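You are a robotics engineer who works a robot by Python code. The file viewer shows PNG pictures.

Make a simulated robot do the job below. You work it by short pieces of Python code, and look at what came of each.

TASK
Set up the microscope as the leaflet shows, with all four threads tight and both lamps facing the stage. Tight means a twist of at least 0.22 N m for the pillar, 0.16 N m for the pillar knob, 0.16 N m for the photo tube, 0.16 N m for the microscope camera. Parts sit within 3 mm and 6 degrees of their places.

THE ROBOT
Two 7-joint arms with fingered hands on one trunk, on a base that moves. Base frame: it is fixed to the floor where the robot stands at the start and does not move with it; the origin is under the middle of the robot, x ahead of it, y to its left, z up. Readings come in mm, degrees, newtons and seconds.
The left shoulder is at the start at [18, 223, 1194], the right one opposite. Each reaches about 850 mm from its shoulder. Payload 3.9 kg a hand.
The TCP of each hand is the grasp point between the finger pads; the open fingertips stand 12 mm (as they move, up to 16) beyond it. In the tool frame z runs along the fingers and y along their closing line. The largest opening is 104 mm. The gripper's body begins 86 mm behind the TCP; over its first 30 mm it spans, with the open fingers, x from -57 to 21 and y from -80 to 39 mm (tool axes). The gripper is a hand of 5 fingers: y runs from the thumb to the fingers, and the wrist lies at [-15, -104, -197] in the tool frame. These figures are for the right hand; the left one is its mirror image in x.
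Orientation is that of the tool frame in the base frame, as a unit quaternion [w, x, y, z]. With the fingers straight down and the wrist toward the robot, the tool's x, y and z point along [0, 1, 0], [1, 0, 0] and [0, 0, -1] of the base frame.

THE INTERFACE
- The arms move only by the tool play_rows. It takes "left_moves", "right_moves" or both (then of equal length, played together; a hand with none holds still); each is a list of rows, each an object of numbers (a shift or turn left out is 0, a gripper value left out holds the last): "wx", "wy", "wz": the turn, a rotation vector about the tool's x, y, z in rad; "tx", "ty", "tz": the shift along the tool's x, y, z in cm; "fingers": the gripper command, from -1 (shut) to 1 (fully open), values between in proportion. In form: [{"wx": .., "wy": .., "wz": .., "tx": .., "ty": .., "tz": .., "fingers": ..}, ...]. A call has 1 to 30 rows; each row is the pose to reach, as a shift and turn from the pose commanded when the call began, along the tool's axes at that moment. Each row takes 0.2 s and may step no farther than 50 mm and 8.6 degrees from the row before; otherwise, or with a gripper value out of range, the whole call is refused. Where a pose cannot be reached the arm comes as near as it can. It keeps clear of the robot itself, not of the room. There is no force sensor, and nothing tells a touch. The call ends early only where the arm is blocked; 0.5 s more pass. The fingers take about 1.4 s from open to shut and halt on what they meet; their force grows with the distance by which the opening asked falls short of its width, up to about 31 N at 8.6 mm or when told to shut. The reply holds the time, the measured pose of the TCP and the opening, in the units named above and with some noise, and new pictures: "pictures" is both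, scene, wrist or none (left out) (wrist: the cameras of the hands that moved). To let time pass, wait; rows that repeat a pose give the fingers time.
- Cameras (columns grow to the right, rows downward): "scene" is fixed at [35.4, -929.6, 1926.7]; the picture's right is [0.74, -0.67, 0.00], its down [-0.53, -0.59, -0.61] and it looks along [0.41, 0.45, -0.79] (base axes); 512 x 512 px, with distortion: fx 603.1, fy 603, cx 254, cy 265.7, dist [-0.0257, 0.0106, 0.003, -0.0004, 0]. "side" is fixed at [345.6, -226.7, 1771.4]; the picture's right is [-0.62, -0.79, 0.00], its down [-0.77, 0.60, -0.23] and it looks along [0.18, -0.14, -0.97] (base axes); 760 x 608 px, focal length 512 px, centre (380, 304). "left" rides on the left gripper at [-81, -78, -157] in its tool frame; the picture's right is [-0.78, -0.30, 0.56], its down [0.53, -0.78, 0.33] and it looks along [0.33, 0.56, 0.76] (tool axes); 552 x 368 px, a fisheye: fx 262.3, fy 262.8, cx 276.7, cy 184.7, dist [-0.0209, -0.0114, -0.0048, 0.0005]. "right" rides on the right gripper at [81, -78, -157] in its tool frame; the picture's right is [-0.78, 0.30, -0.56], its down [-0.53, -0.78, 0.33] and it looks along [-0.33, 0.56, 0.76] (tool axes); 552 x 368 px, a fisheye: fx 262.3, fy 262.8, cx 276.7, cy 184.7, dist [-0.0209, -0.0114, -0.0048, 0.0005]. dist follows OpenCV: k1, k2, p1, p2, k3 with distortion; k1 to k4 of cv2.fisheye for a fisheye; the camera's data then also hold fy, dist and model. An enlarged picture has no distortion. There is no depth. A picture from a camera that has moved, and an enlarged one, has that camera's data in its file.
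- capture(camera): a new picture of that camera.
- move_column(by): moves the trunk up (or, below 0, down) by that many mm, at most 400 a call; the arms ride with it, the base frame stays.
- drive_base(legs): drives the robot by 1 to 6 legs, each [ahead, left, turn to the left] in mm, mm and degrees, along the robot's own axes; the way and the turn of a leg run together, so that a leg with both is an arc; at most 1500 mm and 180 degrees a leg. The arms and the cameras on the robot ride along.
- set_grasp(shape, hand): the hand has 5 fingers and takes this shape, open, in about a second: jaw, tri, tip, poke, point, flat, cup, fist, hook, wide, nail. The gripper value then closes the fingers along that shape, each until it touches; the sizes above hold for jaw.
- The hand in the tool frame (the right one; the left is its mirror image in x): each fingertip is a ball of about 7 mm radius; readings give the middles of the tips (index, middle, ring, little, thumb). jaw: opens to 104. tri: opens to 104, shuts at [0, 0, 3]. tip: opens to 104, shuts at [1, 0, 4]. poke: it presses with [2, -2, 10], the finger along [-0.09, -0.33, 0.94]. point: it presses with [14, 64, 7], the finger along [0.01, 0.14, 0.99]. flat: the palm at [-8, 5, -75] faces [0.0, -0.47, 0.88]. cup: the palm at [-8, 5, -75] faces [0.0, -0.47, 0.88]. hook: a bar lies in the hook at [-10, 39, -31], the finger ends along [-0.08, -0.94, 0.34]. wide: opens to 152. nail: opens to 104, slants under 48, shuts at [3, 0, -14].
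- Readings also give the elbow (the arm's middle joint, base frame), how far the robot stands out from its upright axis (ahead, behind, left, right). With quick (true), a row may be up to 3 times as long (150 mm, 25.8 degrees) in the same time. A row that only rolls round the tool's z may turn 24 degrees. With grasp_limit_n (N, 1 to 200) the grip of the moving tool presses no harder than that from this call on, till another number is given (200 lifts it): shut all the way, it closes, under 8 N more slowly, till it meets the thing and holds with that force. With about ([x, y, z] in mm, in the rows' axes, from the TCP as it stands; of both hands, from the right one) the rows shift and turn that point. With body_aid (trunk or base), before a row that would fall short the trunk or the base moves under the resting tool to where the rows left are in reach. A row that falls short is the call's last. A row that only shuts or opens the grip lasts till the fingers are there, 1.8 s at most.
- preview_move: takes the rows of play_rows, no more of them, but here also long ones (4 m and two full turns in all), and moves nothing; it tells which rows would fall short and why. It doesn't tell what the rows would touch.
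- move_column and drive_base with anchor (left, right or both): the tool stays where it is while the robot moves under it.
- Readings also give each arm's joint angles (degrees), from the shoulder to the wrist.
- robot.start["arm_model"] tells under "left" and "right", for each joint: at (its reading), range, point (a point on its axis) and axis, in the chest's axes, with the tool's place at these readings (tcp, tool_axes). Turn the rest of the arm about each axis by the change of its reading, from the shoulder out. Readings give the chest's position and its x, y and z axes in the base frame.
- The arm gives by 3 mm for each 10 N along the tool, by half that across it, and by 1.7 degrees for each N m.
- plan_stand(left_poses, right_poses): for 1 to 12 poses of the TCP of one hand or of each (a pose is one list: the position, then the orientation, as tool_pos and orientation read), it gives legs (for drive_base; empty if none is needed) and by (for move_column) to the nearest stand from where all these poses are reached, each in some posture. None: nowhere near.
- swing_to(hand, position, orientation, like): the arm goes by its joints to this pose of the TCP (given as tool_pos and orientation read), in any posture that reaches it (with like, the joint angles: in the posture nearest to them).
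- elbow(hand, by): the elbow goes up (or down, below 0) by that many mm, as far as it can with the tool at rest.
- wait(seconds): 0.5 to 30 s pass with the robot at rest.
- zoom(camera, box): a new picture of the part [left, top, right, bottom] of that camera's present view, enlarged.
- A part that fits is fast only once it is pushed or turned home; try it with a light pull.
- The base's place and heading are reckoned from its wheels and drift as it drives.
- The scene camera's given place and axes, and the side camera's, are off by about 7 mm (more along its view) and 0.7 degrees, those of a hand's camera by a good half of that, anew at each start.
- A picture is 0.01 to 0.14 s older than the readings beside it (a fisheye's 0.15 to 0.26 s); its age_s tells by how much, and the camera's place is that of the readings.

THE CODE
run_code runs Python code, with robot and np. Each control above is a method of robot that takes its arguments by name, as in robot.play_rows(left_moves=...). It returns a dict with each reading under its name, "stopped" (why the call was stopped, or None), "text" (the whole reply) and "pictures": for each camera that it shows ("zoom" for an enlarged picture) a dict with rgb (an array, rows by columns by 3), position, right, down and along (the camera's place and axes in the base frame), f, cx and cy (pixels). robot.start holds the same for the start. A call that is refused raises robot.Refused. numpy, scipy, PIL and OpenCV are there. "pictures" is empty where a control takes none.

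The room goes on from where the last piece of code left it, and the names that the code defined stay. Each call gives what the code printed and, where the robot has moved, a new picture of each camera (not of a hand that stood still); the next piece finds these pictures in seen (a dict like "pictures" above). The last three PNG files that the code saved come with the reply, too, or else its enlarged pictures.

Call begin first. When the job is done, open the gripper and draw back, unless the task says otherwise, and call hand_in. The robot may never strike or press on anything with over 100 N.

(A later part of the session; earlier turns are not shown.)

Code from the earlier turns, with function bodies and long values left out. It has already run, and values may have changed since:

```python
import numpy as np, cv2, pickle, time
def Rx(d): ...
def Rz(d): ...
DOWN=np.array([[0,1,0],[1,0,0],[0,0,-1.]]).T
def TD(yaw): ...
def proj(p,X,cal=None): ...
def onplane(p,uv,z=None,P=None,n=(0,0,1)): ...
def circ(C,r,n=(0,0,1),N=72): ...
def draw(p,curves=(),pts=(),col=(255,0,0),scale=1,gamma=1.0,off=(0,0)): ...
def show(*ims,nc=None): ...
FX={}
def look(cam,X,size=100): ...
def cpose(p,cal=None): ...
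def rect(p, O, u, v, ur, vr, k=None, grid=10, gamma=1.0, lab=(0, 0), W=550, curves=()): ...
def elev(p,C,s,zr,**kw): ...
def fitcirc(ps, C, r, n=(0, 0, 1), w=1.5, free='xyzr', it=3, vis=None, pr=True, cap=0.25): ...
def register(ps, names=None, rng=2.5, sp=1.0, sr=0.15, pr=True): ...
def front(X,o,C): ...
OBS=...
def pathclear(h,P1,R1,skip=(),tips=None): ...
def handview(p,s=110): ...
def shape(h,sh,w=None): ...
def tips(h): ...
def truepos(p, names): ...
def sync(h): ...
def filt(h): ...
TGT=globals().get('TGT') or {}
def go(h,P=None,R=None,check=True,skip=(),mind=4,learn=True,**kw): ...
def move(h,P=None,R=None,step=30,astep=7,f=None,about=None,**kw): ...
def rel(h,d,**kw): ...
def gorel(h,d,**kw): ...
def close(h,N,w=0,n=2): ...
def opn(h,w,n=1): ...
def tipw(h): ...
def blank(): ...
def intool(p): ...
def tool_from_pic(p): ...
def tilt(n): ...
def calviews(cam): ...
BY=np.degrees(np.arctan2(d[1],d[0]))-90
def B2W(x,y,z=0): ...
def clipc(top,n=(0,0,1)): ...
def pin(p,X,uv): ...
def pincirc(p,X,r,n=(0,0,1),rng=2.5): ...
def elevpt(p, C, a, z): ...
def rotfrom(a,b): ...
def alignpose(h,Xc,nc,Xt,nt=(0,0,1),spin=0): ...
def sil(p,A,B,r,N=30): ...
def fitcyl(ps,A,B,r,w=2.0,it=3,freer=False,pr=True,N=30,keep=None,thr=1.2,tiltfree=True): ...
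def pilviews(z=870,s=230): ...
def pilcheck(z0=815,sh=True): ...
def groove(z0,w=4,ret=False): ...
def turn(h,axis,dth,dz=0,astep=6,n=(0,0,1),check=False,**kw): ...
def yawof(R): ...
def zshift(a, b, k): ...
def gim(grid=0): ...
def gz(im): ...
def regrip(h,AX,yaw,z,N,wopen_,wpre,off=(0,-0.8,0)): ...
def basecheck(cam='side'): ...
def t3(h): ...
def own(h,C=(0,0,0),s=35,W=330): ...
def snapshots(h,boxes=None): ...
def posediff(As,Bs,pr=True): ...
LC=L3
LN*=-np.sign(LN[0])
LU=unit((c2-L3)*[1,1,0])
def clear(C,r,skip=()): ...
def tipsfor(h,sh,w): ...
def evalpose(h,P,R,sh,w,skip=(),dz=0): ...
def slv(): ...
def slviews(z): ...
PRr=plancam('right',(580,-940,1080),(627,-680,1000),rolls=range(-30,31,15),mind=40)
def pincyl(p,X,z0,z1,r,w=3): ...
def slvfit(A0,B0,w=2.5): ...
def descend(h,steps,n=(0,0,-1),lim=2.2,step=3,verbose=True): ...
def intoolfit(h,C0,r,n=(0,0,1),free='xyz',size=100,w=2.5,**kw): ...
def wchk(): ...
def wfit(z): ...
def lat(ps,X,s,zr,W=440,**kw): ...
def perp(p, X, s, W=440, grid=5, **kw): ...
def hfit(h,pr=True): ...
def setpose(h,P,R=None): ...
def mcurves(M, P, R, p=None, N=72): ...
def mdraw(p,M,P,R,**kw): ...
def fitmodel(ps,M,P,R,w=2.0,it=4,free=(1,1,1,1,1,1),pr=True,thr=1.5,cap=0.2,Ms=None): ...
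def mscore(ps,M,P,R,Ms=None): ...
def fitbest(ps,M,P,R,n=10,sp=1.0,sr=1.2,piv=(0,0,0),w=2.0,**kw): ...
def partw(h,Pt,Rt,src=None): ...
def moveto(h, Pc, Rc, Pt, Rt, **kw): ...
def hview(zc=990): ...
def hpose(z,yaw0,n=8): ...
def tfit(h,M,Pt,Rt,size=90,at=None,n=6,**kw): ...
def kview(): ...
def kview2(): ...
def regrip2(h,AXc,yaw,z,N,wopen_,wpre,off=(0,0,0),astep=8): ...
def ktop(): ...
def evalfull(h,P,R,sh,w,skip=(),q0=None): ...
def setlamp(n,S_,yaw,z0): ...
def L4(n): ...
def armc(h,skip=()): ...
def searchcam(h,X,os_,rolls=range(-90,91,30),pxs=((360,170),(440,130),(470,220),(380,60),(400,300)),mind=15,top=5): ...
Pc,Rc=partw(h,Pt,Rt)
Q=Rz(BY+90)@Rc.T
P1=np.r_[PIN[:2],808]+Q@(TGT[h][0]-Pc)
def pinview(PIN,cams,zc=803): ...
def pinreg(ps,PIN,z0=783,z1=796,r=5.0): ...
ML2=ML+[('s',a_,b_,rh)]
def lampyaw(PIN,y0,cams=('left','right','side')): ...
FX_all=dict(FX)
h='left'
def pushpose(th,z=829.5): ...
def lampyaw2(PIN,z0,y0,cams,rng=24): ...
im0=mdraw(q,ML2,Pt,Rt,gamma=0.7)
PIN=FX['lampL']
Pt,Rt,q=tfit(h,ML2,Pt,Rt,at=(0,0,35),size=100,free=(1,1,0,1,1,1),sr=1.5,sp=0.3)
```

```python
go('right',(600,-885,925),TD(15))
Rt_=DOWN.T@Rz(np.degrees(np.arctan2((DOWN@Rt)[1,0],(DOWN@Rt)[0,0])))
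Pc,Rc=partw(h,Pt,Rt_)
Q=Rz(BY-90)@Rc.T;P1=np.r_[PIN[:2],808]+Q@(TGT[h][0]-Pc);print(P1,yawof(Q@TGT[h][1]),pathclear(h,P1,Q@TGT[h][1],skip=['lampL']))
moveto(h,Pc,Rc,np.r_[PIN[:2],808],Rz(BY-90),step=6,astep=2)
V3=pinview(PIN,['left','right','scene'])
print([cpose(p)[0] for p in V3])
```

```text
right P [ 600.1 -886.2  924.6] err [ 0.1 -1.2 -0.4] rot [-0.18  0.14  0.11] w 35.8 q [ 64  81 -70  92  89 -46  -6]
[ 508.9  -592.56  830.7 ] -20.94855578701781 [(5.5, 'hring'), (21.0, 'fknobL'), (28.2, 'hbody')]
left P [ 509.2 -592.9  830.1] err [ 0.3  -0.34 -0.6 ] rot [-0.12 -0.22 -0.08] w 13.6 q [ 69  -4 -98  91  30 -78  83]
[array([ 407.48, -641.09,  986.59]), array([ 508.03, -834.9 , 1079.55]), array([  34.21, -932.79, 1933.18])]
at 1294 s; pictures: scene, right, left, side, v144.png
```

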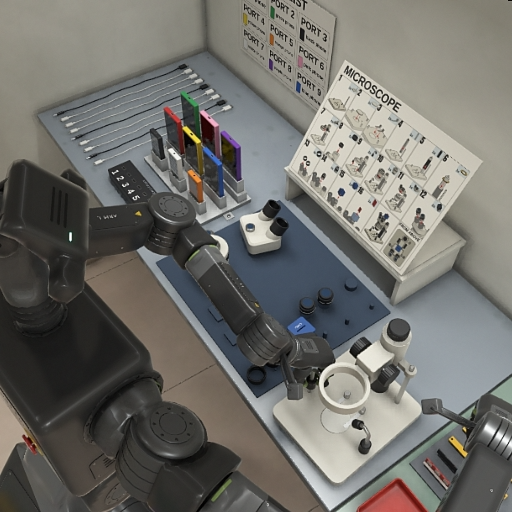

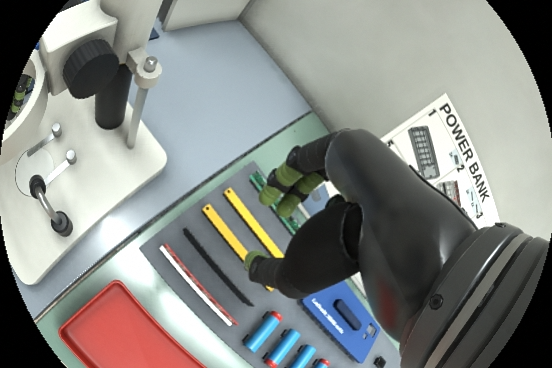

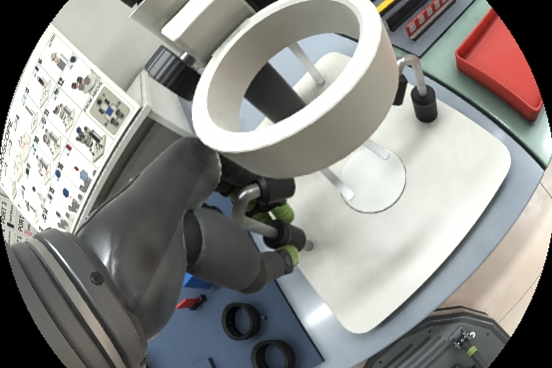

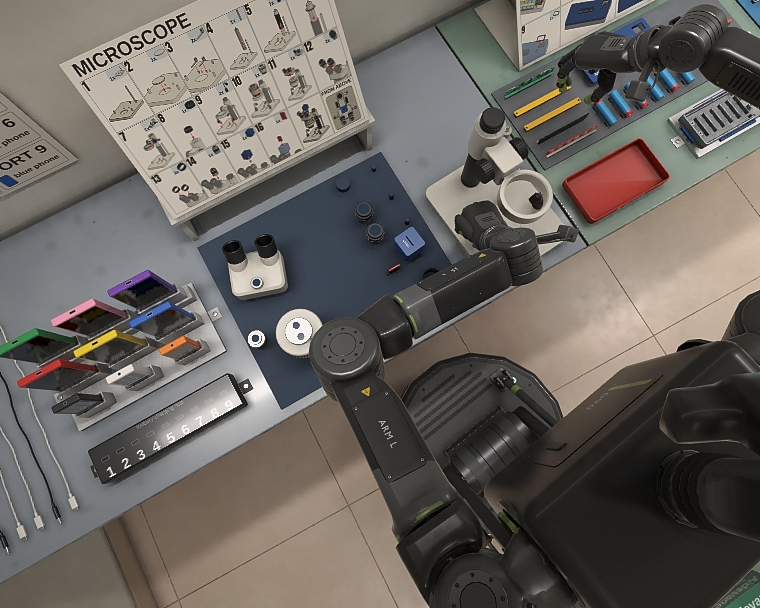

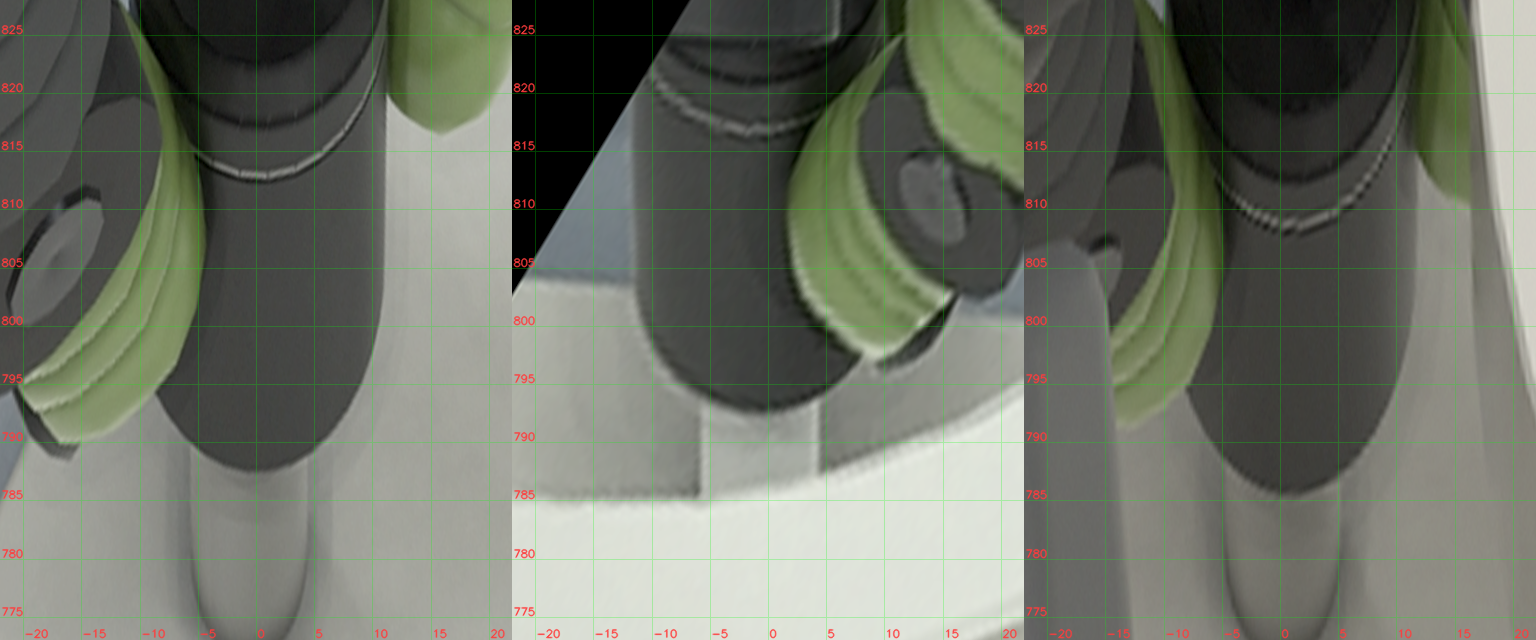

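```python
rel(h,(0,1.0,0))
ok=descend(h,[3,2.5,2.5,3],step=3,lim=2.5)
if ok:ok=descend(h,[5,5,4,2,1.5,1.5,1],step=3,lim=2.4)
tips(h)
V3=pinview(PIN,['left','right','scene'],zc=800)
yl=lampyaw2(PIN,780.6,-94,('left','scene','right'),rng=12)
```

```text
left P [ 510.4 -592.3  830. ] err [ 1.5  -0.74 -0.7 ] rot [-0.12 -0.22 -0.08] w 13.6 q [ 68  -4 -97  91  30 -78  82]
z 827.9 lag 0.2 side [-0.3  0.7  0. ] rot [-0.1 -0.2 -0.1] w 13.6
z 825.5 lag 0.3 side [ 0.9 -1.4  0. ] rot [-0.  -0.2 -0.1] w 13.6
z 824.3 lag 1.6 side [-0.5 -0.8  0. ] rot [-0.1 -0.2 -0.1] w 13.6
z 819.7 lag 0.0 side [-0.4 -2.   0. ] rot [-0.1 -0.2 -0.1] w 13.6
z 815.3 lag 0.6 side [-0.1 -0.1  0. ] rot [-0.1 -0.2 -0.1] w 14.6
z 809.8 lag 0.1 side [-0.1 -0.6  0. ] rot [-0.1 -0.2 -0.1] w 14.6
z 806.7 lag 1.0 side [-0.1 -0.4  0. ] rot [-0.1 -0.2 -0.1] w 14.6
z 805.3 lag 1.6 side [ 0.2 -0.4  0. ] rot [-0.1 -0.2 -0.1] w 14.5
z 804.8 lag 2.6 side [ 0.1 -0.6  0. ] rot [-0.2 -0.4 -0.1] w 14.6
contact
left width 14.6 tips [[-9.4, 12.0, 3.2], [7.9, 11.1, 4.4], [25.4, -4.2, -64.7], [37.7, -5.1, -70.5], [-0.1, -17.8, 1.8]]
yaw [(364, -94.1), (364, -94.1), (360, -93.9), (293, -97.6)]
at 1301 s; pictures: scene, left, side, v145.png, v146.png
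```

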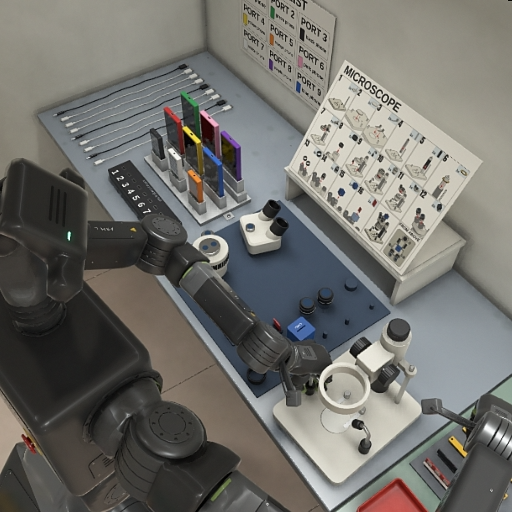

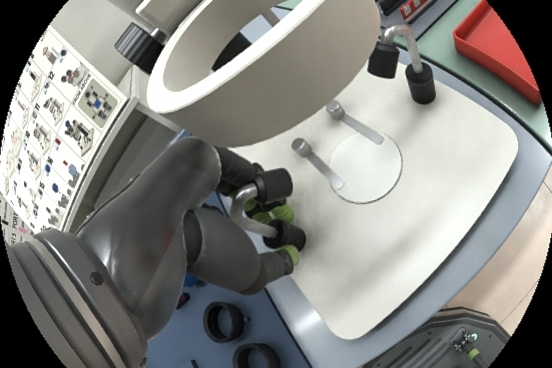

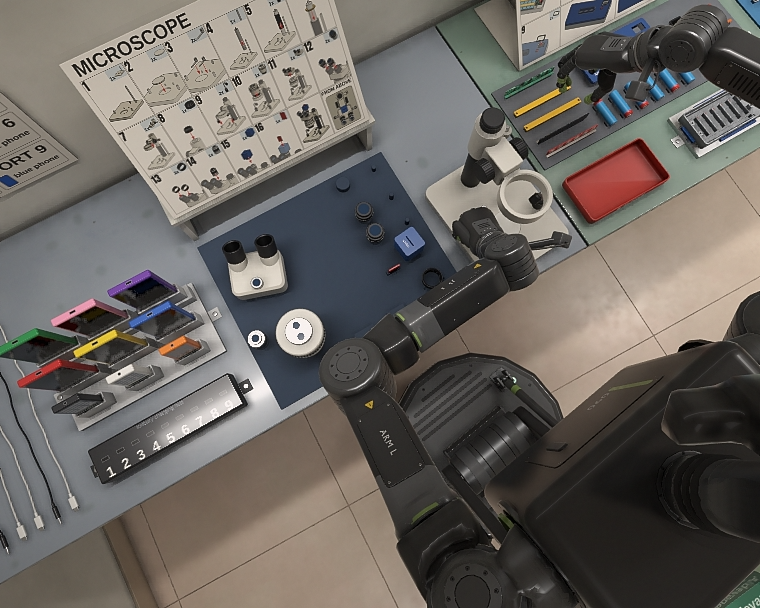

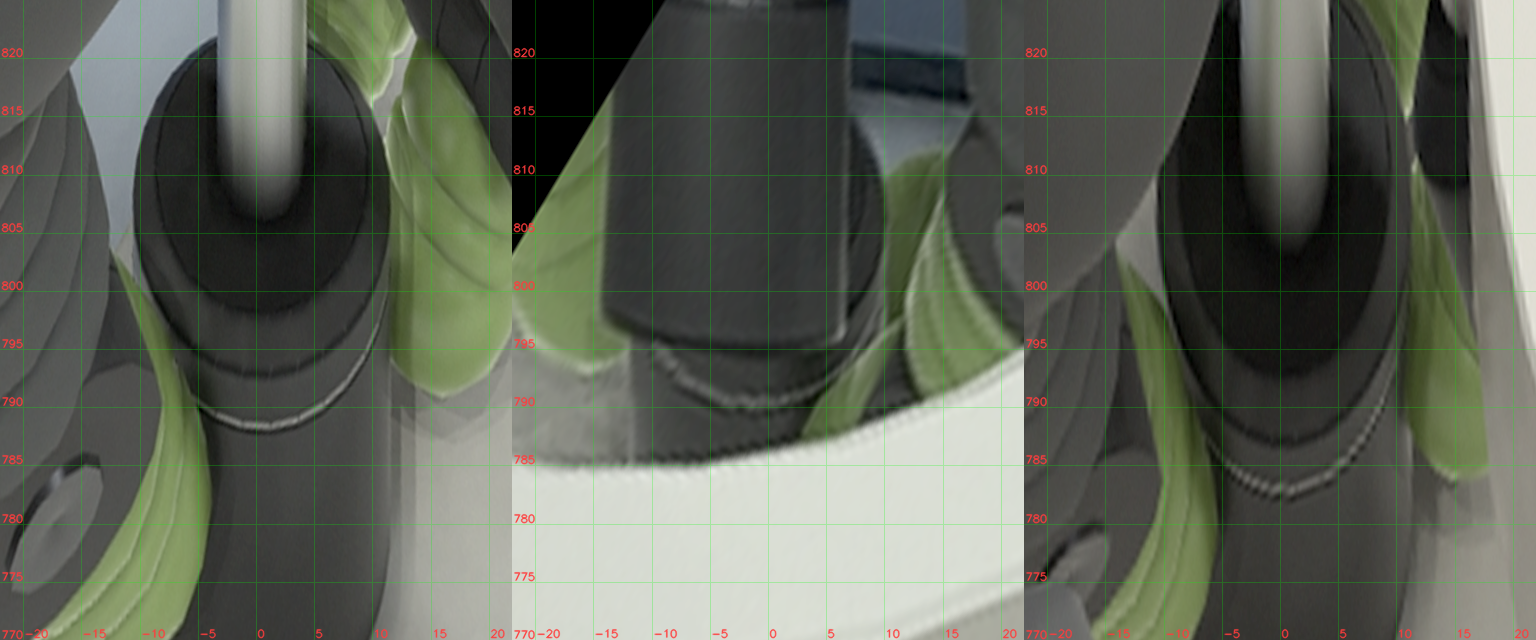

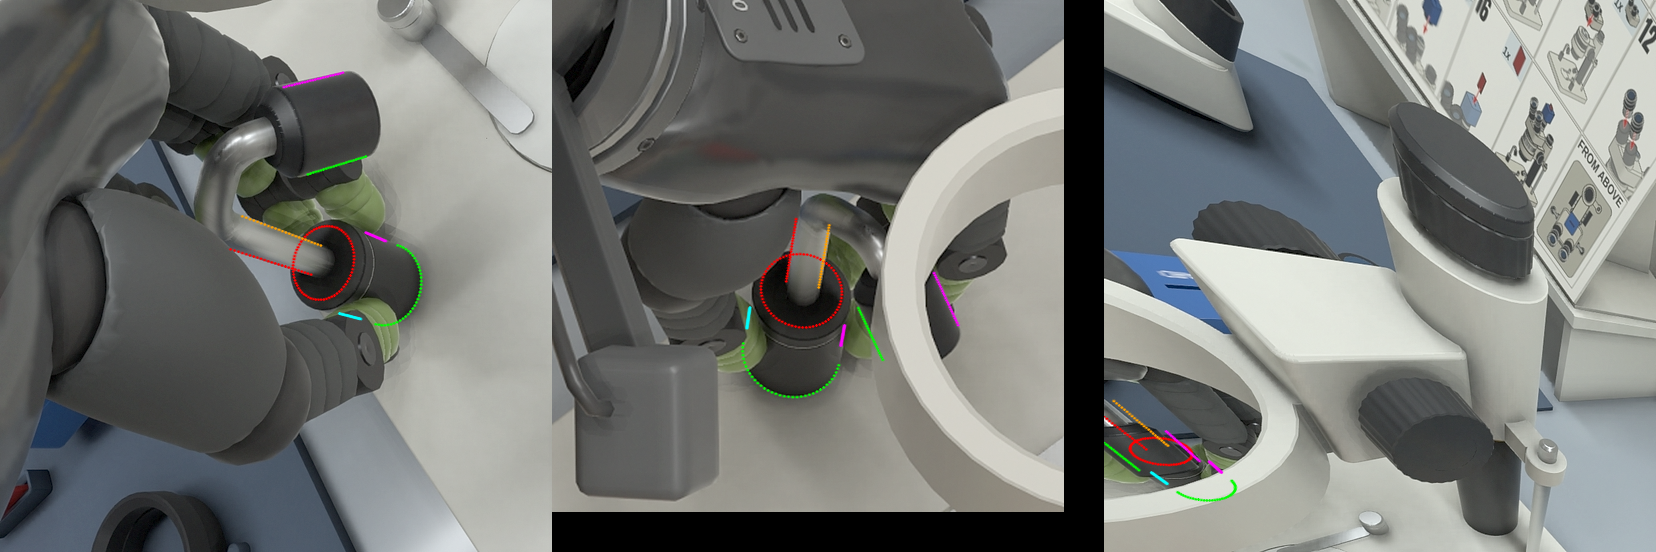

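```python
rel(h,(0,0,1.5),verbose=False);opn(h,38)
setlamp('LL',PIN,BY-90,780.6);OBS.pop('lampL');FX.pop('lampL')
rel(h,TGT[h][1]@np.array([42,0,-3.]),step=7)
sync(h);go(h,(530,-530,900),TD(-25),step=15,mind=3)
go(h,(560,-380,950),TD(-10))
yl=lampyaw2(FX_all['lampL'],780.6,-94,('side','scene'),rng=12)
yr=lampyaw2(FX_all['lampR'],780.6,86,('right','scene'),rng=12)
```

```text
left width 38.0 tips [[-9.4, 25.7, 4.3], [8.5, 26.1, 3.8], [24.7, -7.1, -56.9], [36.1, -8.4, -62.9], [0.2, -27.4, 3.3]]
left P [ 523.1 -552.3  807.7] err [-0.82  0.03  1.  ] rot [-0.12 -0.22 -0.08] w 38.0 q [ 60   3 -91  94  23 -77  75]
left P [ 529.2 -531.6  900.1] err [-0.8 -1.6  0.1] rot [-0.06  0.1   0.09] w 38.0 q [ 69   8 -85 104  34 -84  69]
left P [ 559.5 -380.7  949.8] err [-0.5 -0.7 -0.2] rot [-0.06  0.25 -0.14] w 38.0 q [ 72  30 -77 119  41 -90  72]
yaw [(316, -95.5), (316, -95.5), (304, -95.2), (183, -105.0)]
yaw [(336, 85.3), (336, 85.1), (336, 85.1), (175, 82.2)]
at 1309 s; pictures: scene, left, side, v147.png, v148.png
```

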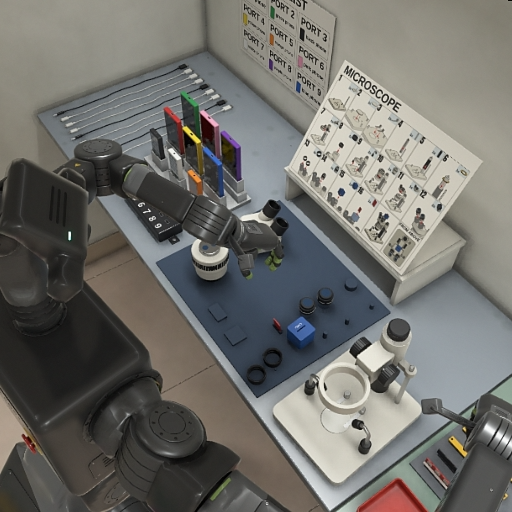

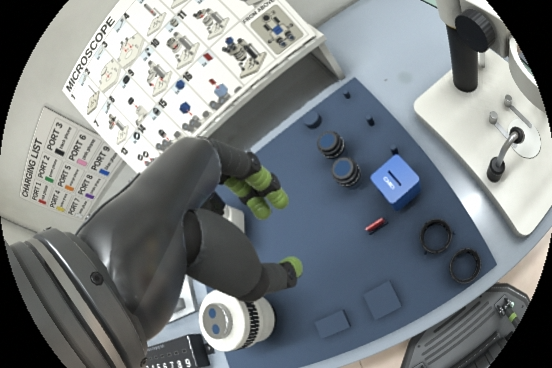

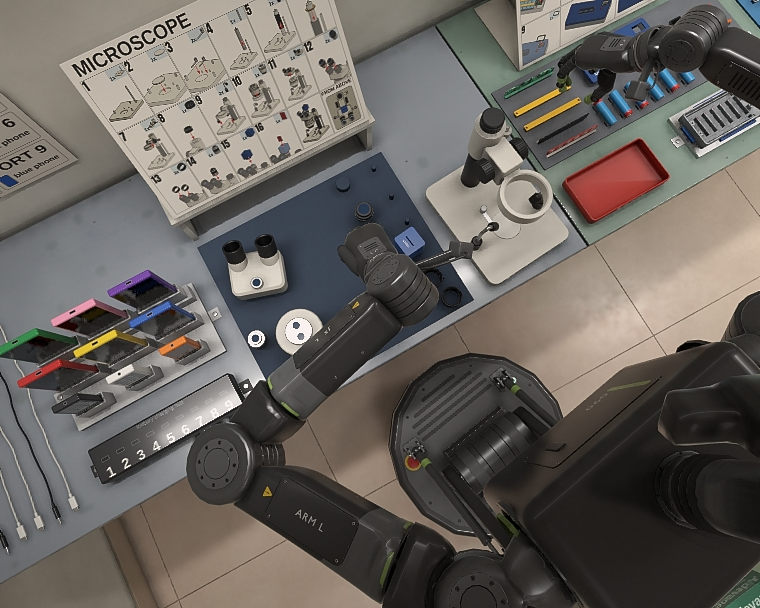

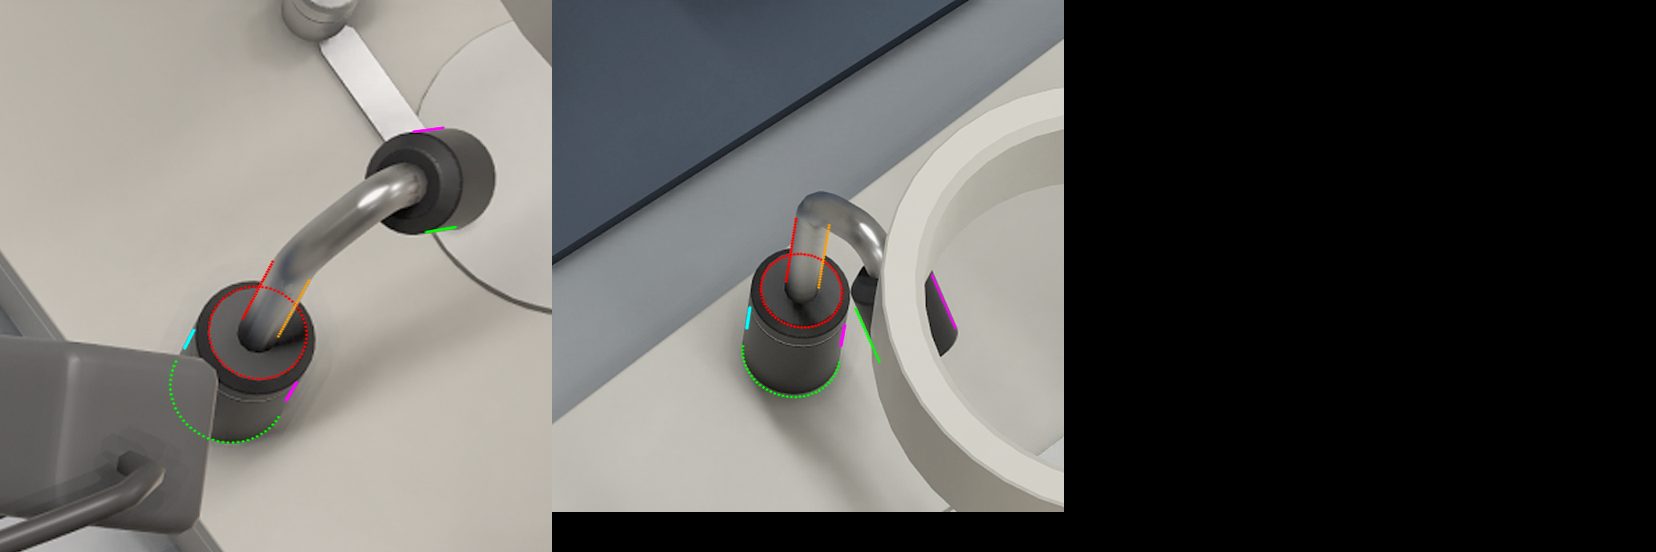

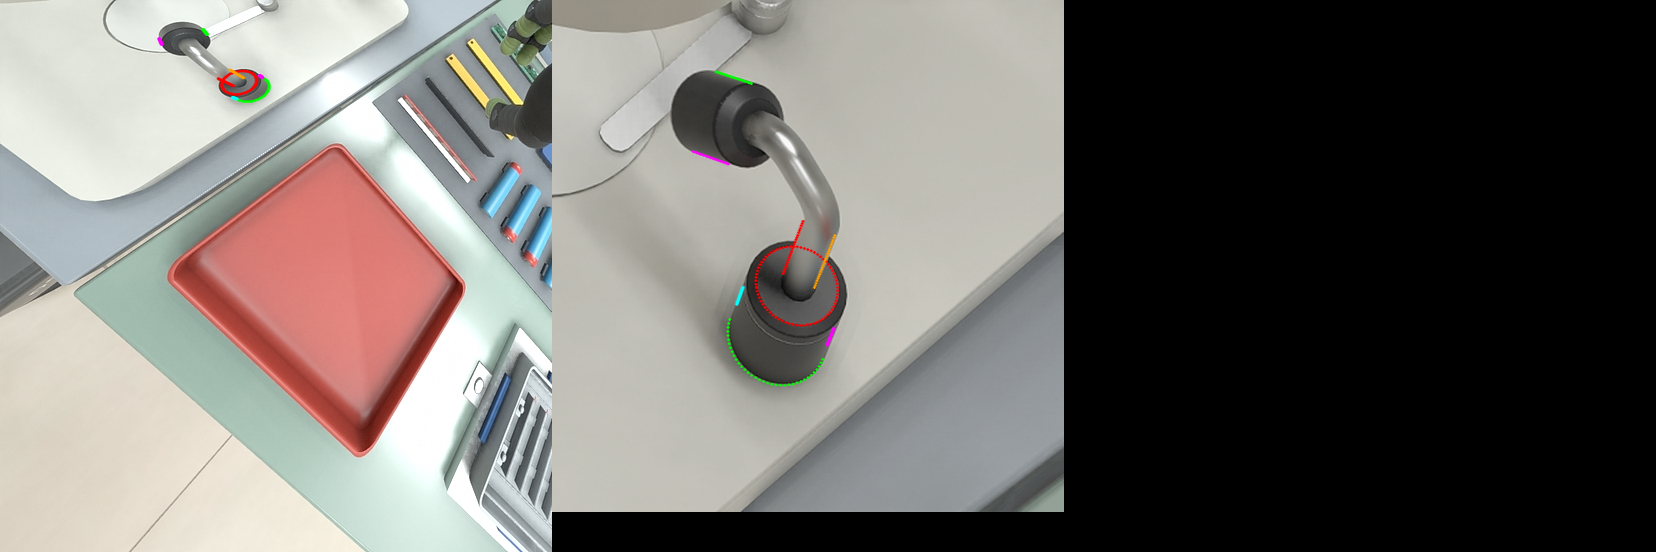

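```python
go('right',(580,-820,1060),TD(20))
ZC=np.array([565,-206.5,820.])
cs=searchcam('left',ZC,[[420,-330,900],[430,-120,900],[380,-220,900],[400,-300,870]],rolls=range(-60,61,20),mind=20)
Lp={}
def leaf(p,u0,u1,v0,v1,W=800):
    up=np.cross(LN,LU);up*=np.sign(up[2]);return rect(p,LC,-LU*np.sign(LU[1]),up,(u0,u1),(v0,v1),grid=0,W=W)
p=look('left',LC+[-30,-400,60],200)
print(LU,LN)
show(p)
```

```text
right P [ 579.9 -819.3 1058.1] err [-0.1  0.7 -1.9] rot [-0.13 -0.19 -0.05] w 35.8 q [ 78  82 -63 104  90 -66   3]
{'table': 43, 'zoom': 25, 'ik': 2, 'ptube': 2, 'phones1': 17}
0 cam [380, -220, 900] TCP [ 538. -111.  919.] z [ 0.85  0.29 -0.45] [  47.   68. -104.  125.  -63.  -88.  104.] clear 56.4 (470, 220) 20
1 cam [430, -120, 900] TCP [ 597. -203.  949.] z [ 0.89 -0.31 -0.35] [  8.  62. -28. 110.  -7.  22.  10.] clear 58.9 (470, 220) 60
2 cam [420, -330, 900] TCP [ 593. -246.  913.] z [ 0.7   0.51 -0.5 ] [  60.   44. -100.  125.  -28.  -88.   49.] clear 25.9 (400, 300) 60
3 cam [400, -300, 870] TCP [ 570. -224.  920.] z [ 0.86  0.37 -0.35] [  50.   51. -101.  123.  -58.  -84.   68.] clear 23.8 (400, 300) 40
[0.14 0.99 0.  ] [-0.85  0.11  0.51]
at 1311 s; pictures: scene, right, side, v149.png
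```

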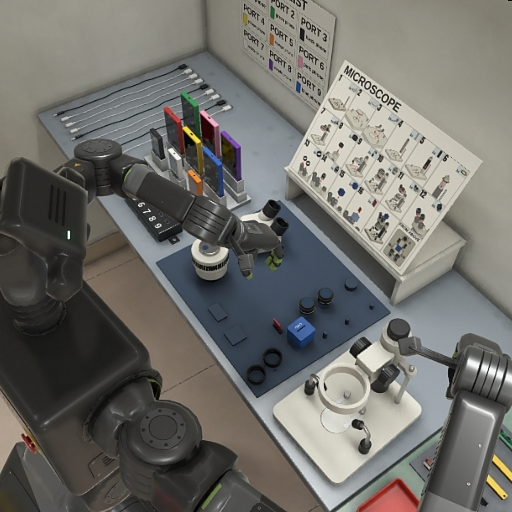

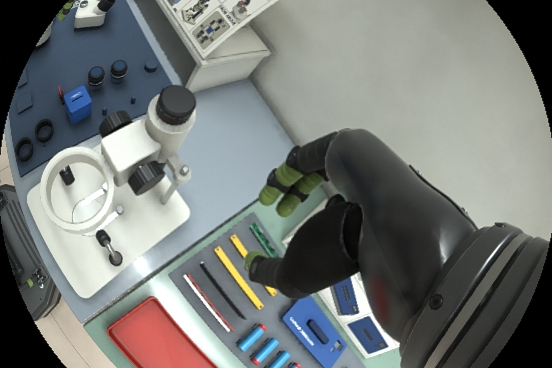

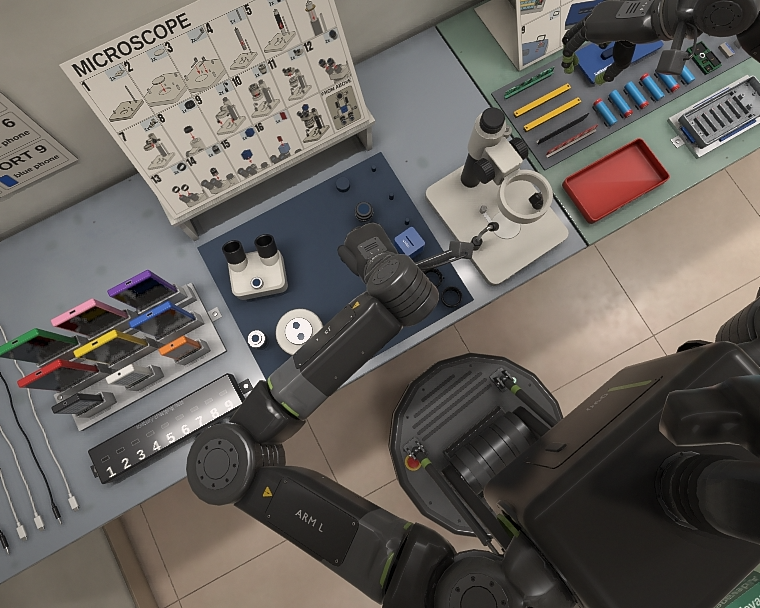

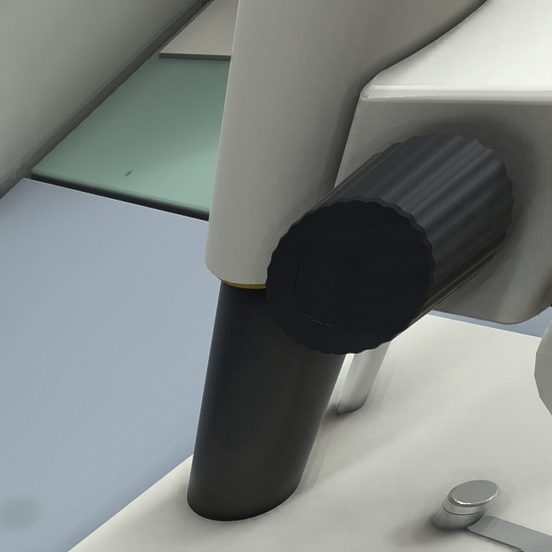

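```python
sp=dict(robot.capture(camera='side')['pictures']['side']);sp['cam']='side'
PX={10:(232,110),11:(275,92),12:(330,68),13:(185,192),14:(210,172),15:(247,158),16:(283,142),17:(313,118),18:(342,105)}
PW={k:onplane(sp,v,P=LC,n=LN) for k,v in PX.items()};print({k:v.round() for k,v in PW.items()})
mid=(PW[11]+PW[16])/2
cs2=searchcam('left',mid,[mid+LN*230,mid+LN*200+[0,0,-40],mid+LN*260+[0,30,-50]],rolls=range(-40,41,20),pxs=((400,170),(380,120),(420,200)),mind=20)
go('left',*cs2[0])
ps_={k:look('left',PW[k],125) for k in (10,11,14,15,16,17,18)}
up=np.cross(LN,LU);up*=np.sign(up[2])
R_=lambda k:rect(ps_[k],PW[k],-LU,up,(-48,48),(-48,48),grid=0,W=540)
show(R_(10),R_(11),R_(17),nc=3);show(R_(14),R_(15),R_(18),nc=3)
```

```text
{10: array([ 918., -344.,  990.]), 11: array([ 905., -424.,  985.]), 12: array([ 887., -530.,  980.]), 13: array([ 890., -194.,  910.]), 14: array([ 888., -252.,  920.]), 15: array([ 875., -322.,  913.]), 16: array([ 863., -394.,  909.]), 17: array([ 861., -464.,  922.]), 18: array([ 851., -524.,  919.])}
{'leaflet': 15}
0 cam [ 662.31 -349.13 1030.22] TCP [ 839. -288.  981.] z [ 0.64  0.11 -0.76] [ 72.  30. -79.  78.   5. -40.  55.] clear 47.3 (380, 120) 20
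1 cam [ 687.84 -382.55 1064.84] TCP [ 855. -307. 1004.] z [ 0.68 -0.02 -0.73] [ 69.  25. -73.  75.  -6. -46.  78.] clear 45.8 (420, 200) 0
left P [ 842.5 -288.   981. ] err [3.83 0.01 0.33] rot [ 0.06  0.12 -0.02] w 38.0 q [ 72  30 -79  77   6 -39  54]
at 1314 s; pictures: scene, left, side, v150.png, v151.png
```

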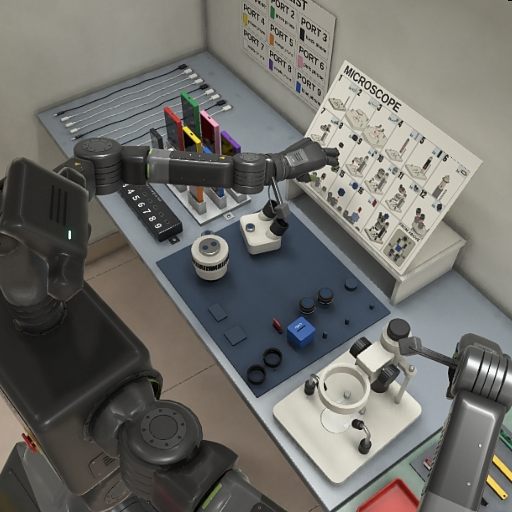

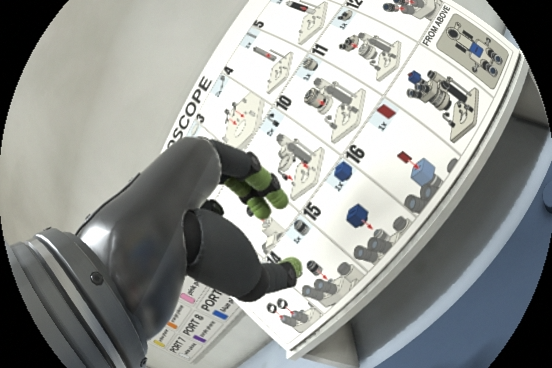

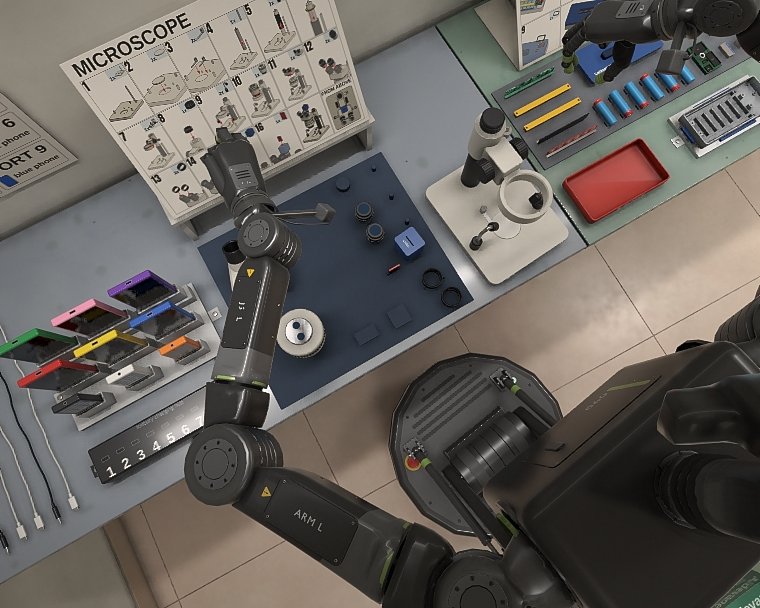

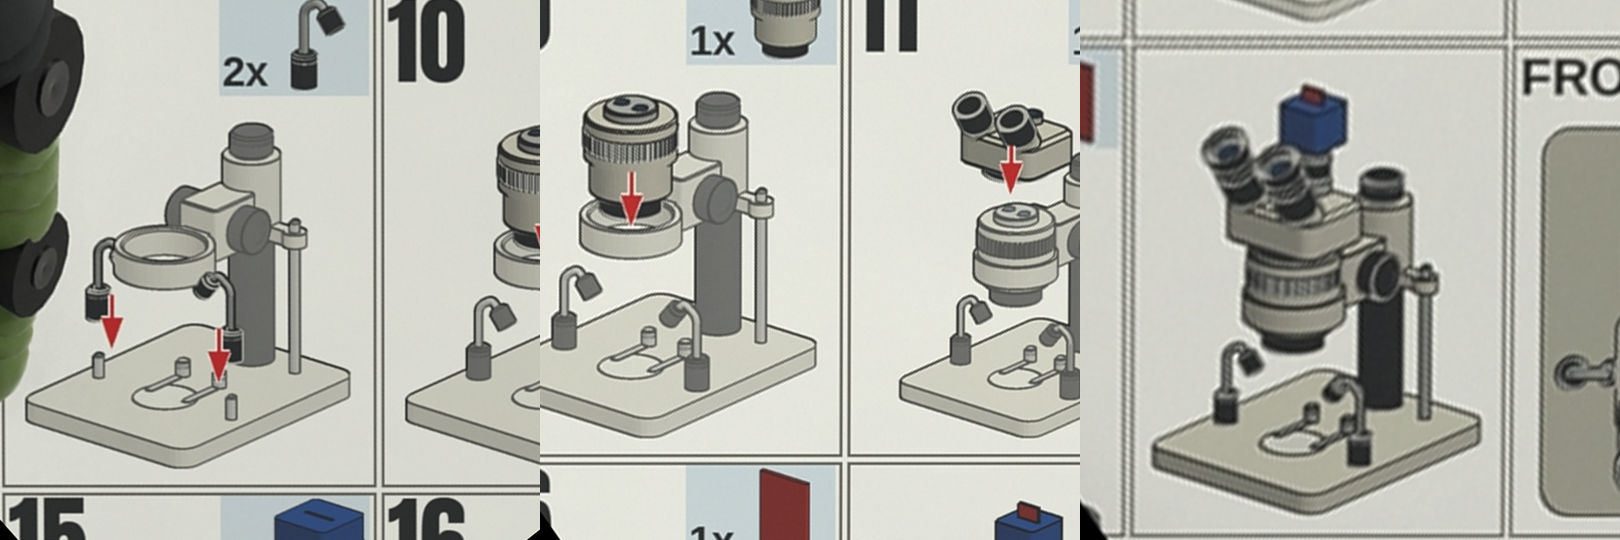

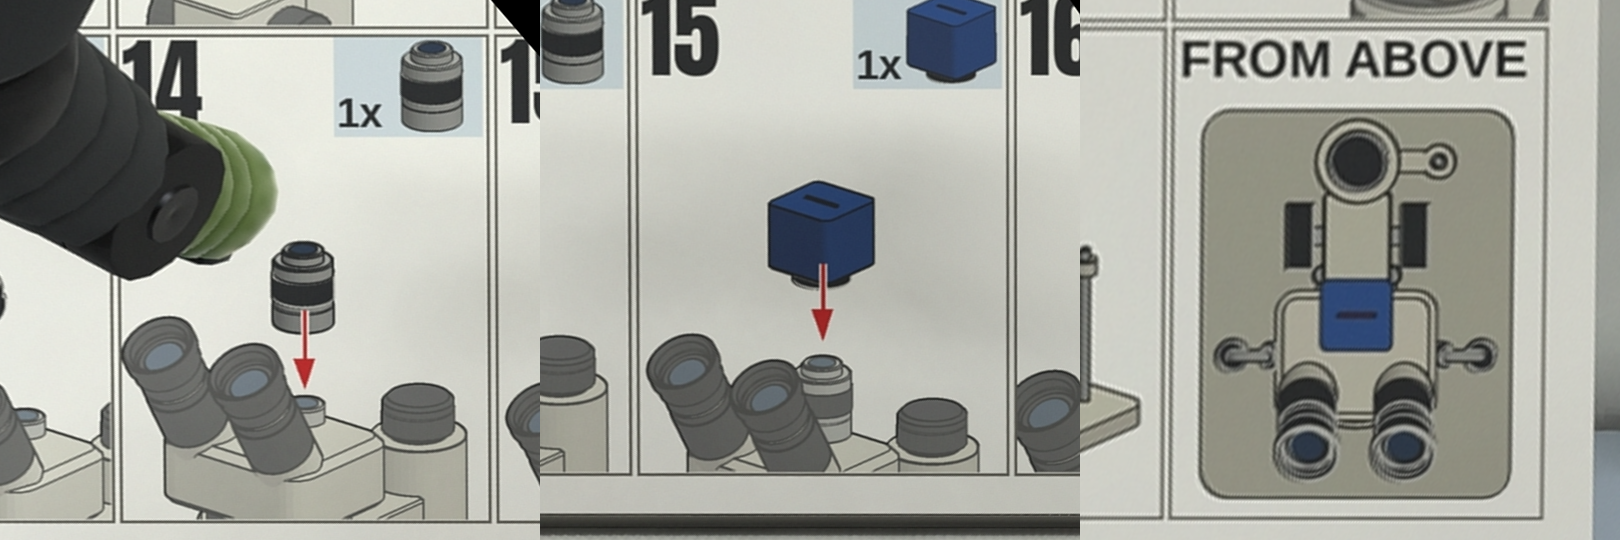

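```python
h='left'
go(h,(640,-230,1000),TD(0)@Rx(-20))
go(h,*cs[0])
ZA=(FX['z1']+FX['z2'])/2
pz=look(h,(ZA[0],ZA[1],815),150);register([pz],['z1','z2'])
pzs=look('side',(ZA[0],ZA[1],830),130);pzc=look('scene',(ZA[0],ZA[1],820),140)
show(elev(pz,ZA,58,(760,876),grid=5,W=800),pzc);show(pzs)
print(ZA,cpose(pz)[0])
```

```text
left P [ 641.2 -230.2  999.6] err [ 1.2 -0.2 -0.4] rot [0.07 0.21 0.09] w 38.0 q [ 69  53 -72 123  26 -75  71]
left P [ 538.3 -107.6  920.7] err [0.35 2.99 1.37] rot [ 0.26 -0.    0.07] w 38.0 q [ 36  70 -91 125 -65 -83 103]
reg [-0.62 -0.11 -3.81] [ 0.15  0.08 -0.03] [('z1', 0.16), ('z2', 11.12)]
[ 565.   -206.55  867.53] [ 382.23 -217.86  899.1 ]
at 1319 s; pictures: scene, left, side, v152.png, v153.png
```

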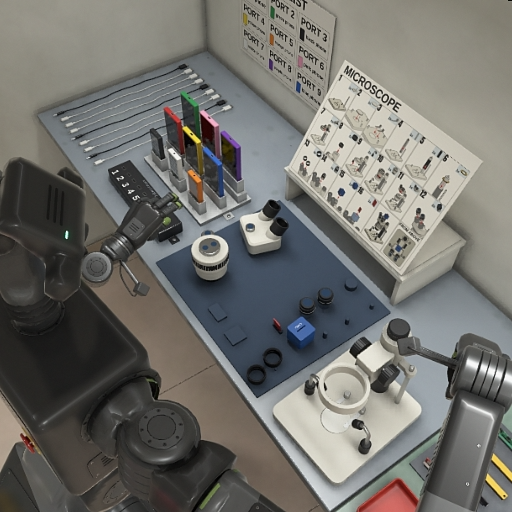

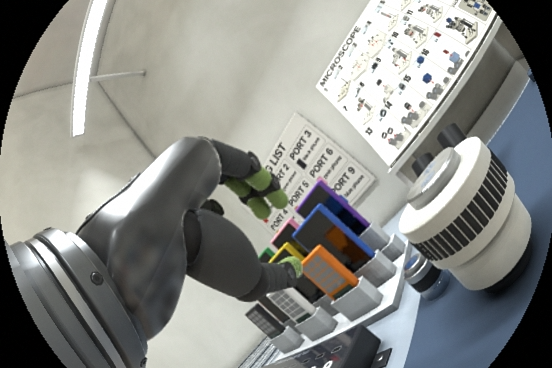

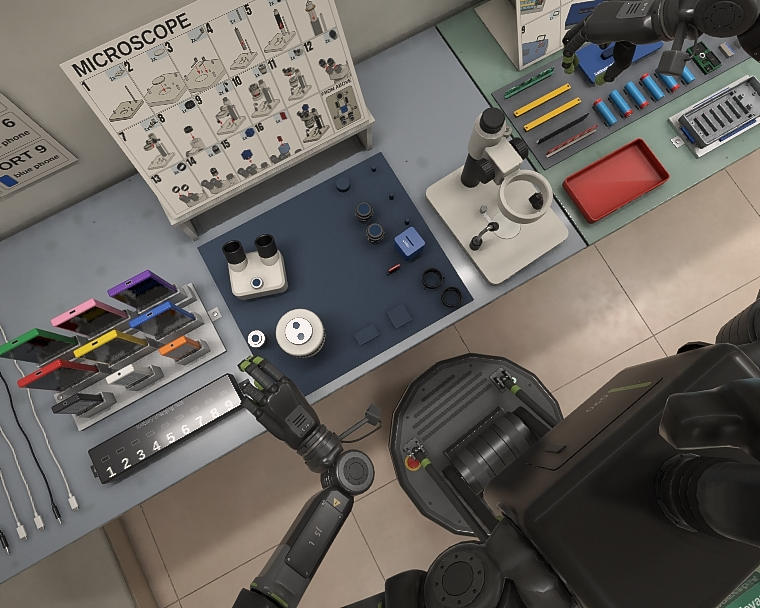

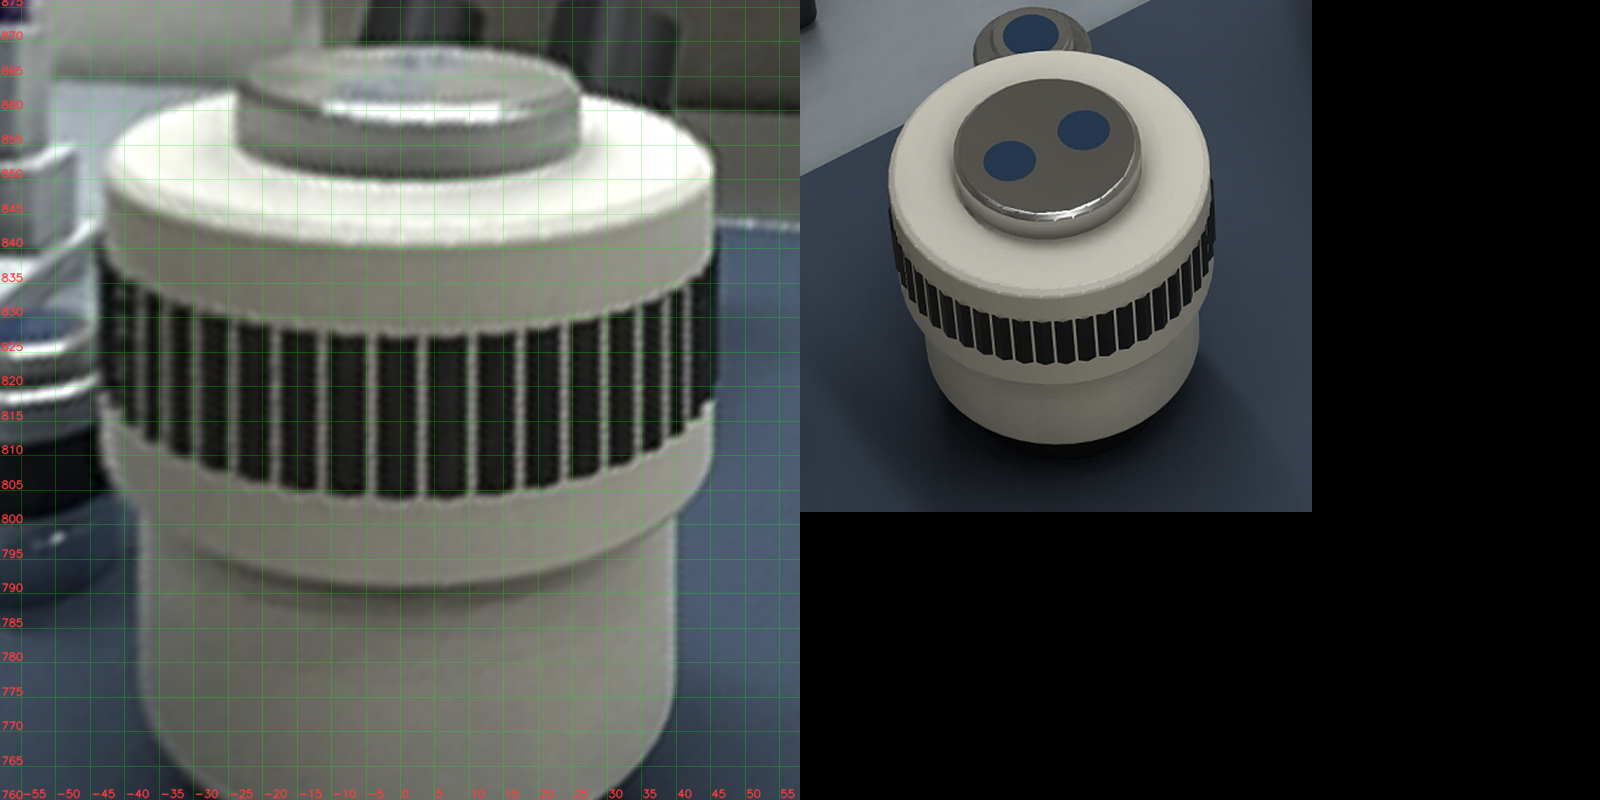

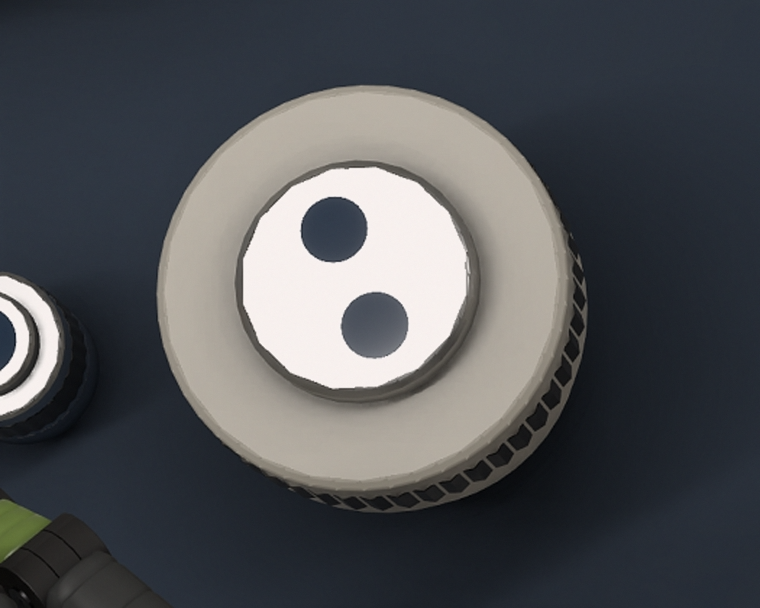

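```python
pz['fix']=None
PZ=[pz,pzs,pzc]
A_,B_,r_=fitcyl([pz,pzc],ZA*[1,1,0]+[0,0,785],ZA*[1,1,0]+[0,0,800],38,freer=True,tiltfree=False,w=3)
Cb,rb,_=fitcirc([pzs,pzc],ZA,23.3,free='xyzr',w=1.0)
Cf,rf,_=fitcirc([pzs,pzc],ZA+[0,0,-11.5],43,free='xyzr',w=1.5,vis=lambda X,o,C:~front(X,o,C))
A2,B2_,r2=fitcyl([pz],ZA*[1,1,0]+[0,0,790],ZA*[1,1,0]+[0,0,800],38,tiltfree=False,w=3);pin(pz,ZA*[1,1,0]+[0,0,790],proj(pz,A2))
show(elev(pz,ZA,70,(740,880),grid=5,W=800,curves=[circ(Cb,rb),circ(Cf,rf),circ(ZA*[1,1,0]+[0,0,811.3],43),circ(ZA*[1,1,0]+[0,0,779.3],38)]),draw(pzc,[circ(Cb,rb),circ(Cf,rf),circ(ZA*[1,1,0]+[0,0,811.3],43),circ(ZA*[1,1,0]+[0,0,779.3],38),circ(ZA*[1,1,0]+[0,0,764.3],30)]))
RC=B2W(0,0,0)
for y in (10,20,30,40):print(y,evalfull(h,(ZA[0],ZA[1],848),TD(y),'tri',102,['zoom']),evalfull(h,(RC[0],RC[1],968),TD(y-80.6),'tri',102,[]),evalfull(h,(RC[0],RC[1],1030),TD(y-80.6),'tri',102,[])[1:3])
```

```text
cyl [ 564.25 -207.64  785.  ] [ 564.25 -207.64  800.  ] r 37.90 tilt [0. 0.] med 0.04 [60, 50]
circ [ 564.8  -206.56  867.69] r 23.24 n  med 0.13 N 182
circ [ 565.05 -206.5   856.41] r 42.82 n  med 0.05 N 96
cyl [ 565.06 -207.63  790.  ] [ 565.06 -207.63  800.  ] r 38.00 tilt [0. 0.] med 0.02 [60]
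10 ([(31.7, 'head'), (45.2, 'ptube')], 24, [66, 53, -89, 120, 30, -75, 86], (183.1, 'phones1')) ([(21.8, 'fknobR'), (24.3, 'hbody')], 13, [87, -10, -90, 80, 72, -55, 23], (179.5, 'pknob')) (13, [99, -10, -91, 80, 84, -54, 23])
20 ([(33.5, 'head'), (38.6, 'ptube')], 25, [66, 50, -89, 119, 29, -84, 95], (185.5, 'phones1')) ([(14.0, 'fknobR'), (15.0, 'hbody')], 13, [87, -10, -91, 82, 64, -59, 38], (187.8, 'pknob')) (13, [100, -10, -93, 82, 77, -56, 39])
30 ([(33.8, 'ptube'), (37.7, 'head')], 27, [82, 45, -108, 117, 37, -85, 114], (195.8, 'phones1')) ([(6.6, 'hbody'), (9.0, 'fknobR')], 11, [88, -12, -91, 83, 58, -64, 52], (193.5, 'hring')) (11, [101, -12, -93, 83, 72, -61, 52])
40 ([(31.4, 'ptube'), (44.0, 'head')], 23, [81, 42, -106, 115, 40, -92, 121], (195.9, 'phones1')) ([(2.5, 'hbody'), (7.2, 'fknobR')], 9, [84, -14, -88, 84, 51, -73, 61], (193.5, 'hring')) (9, [101, -14, -92, 83, 67, -68, 64])
at 1319 s; pictures: v154.png
```

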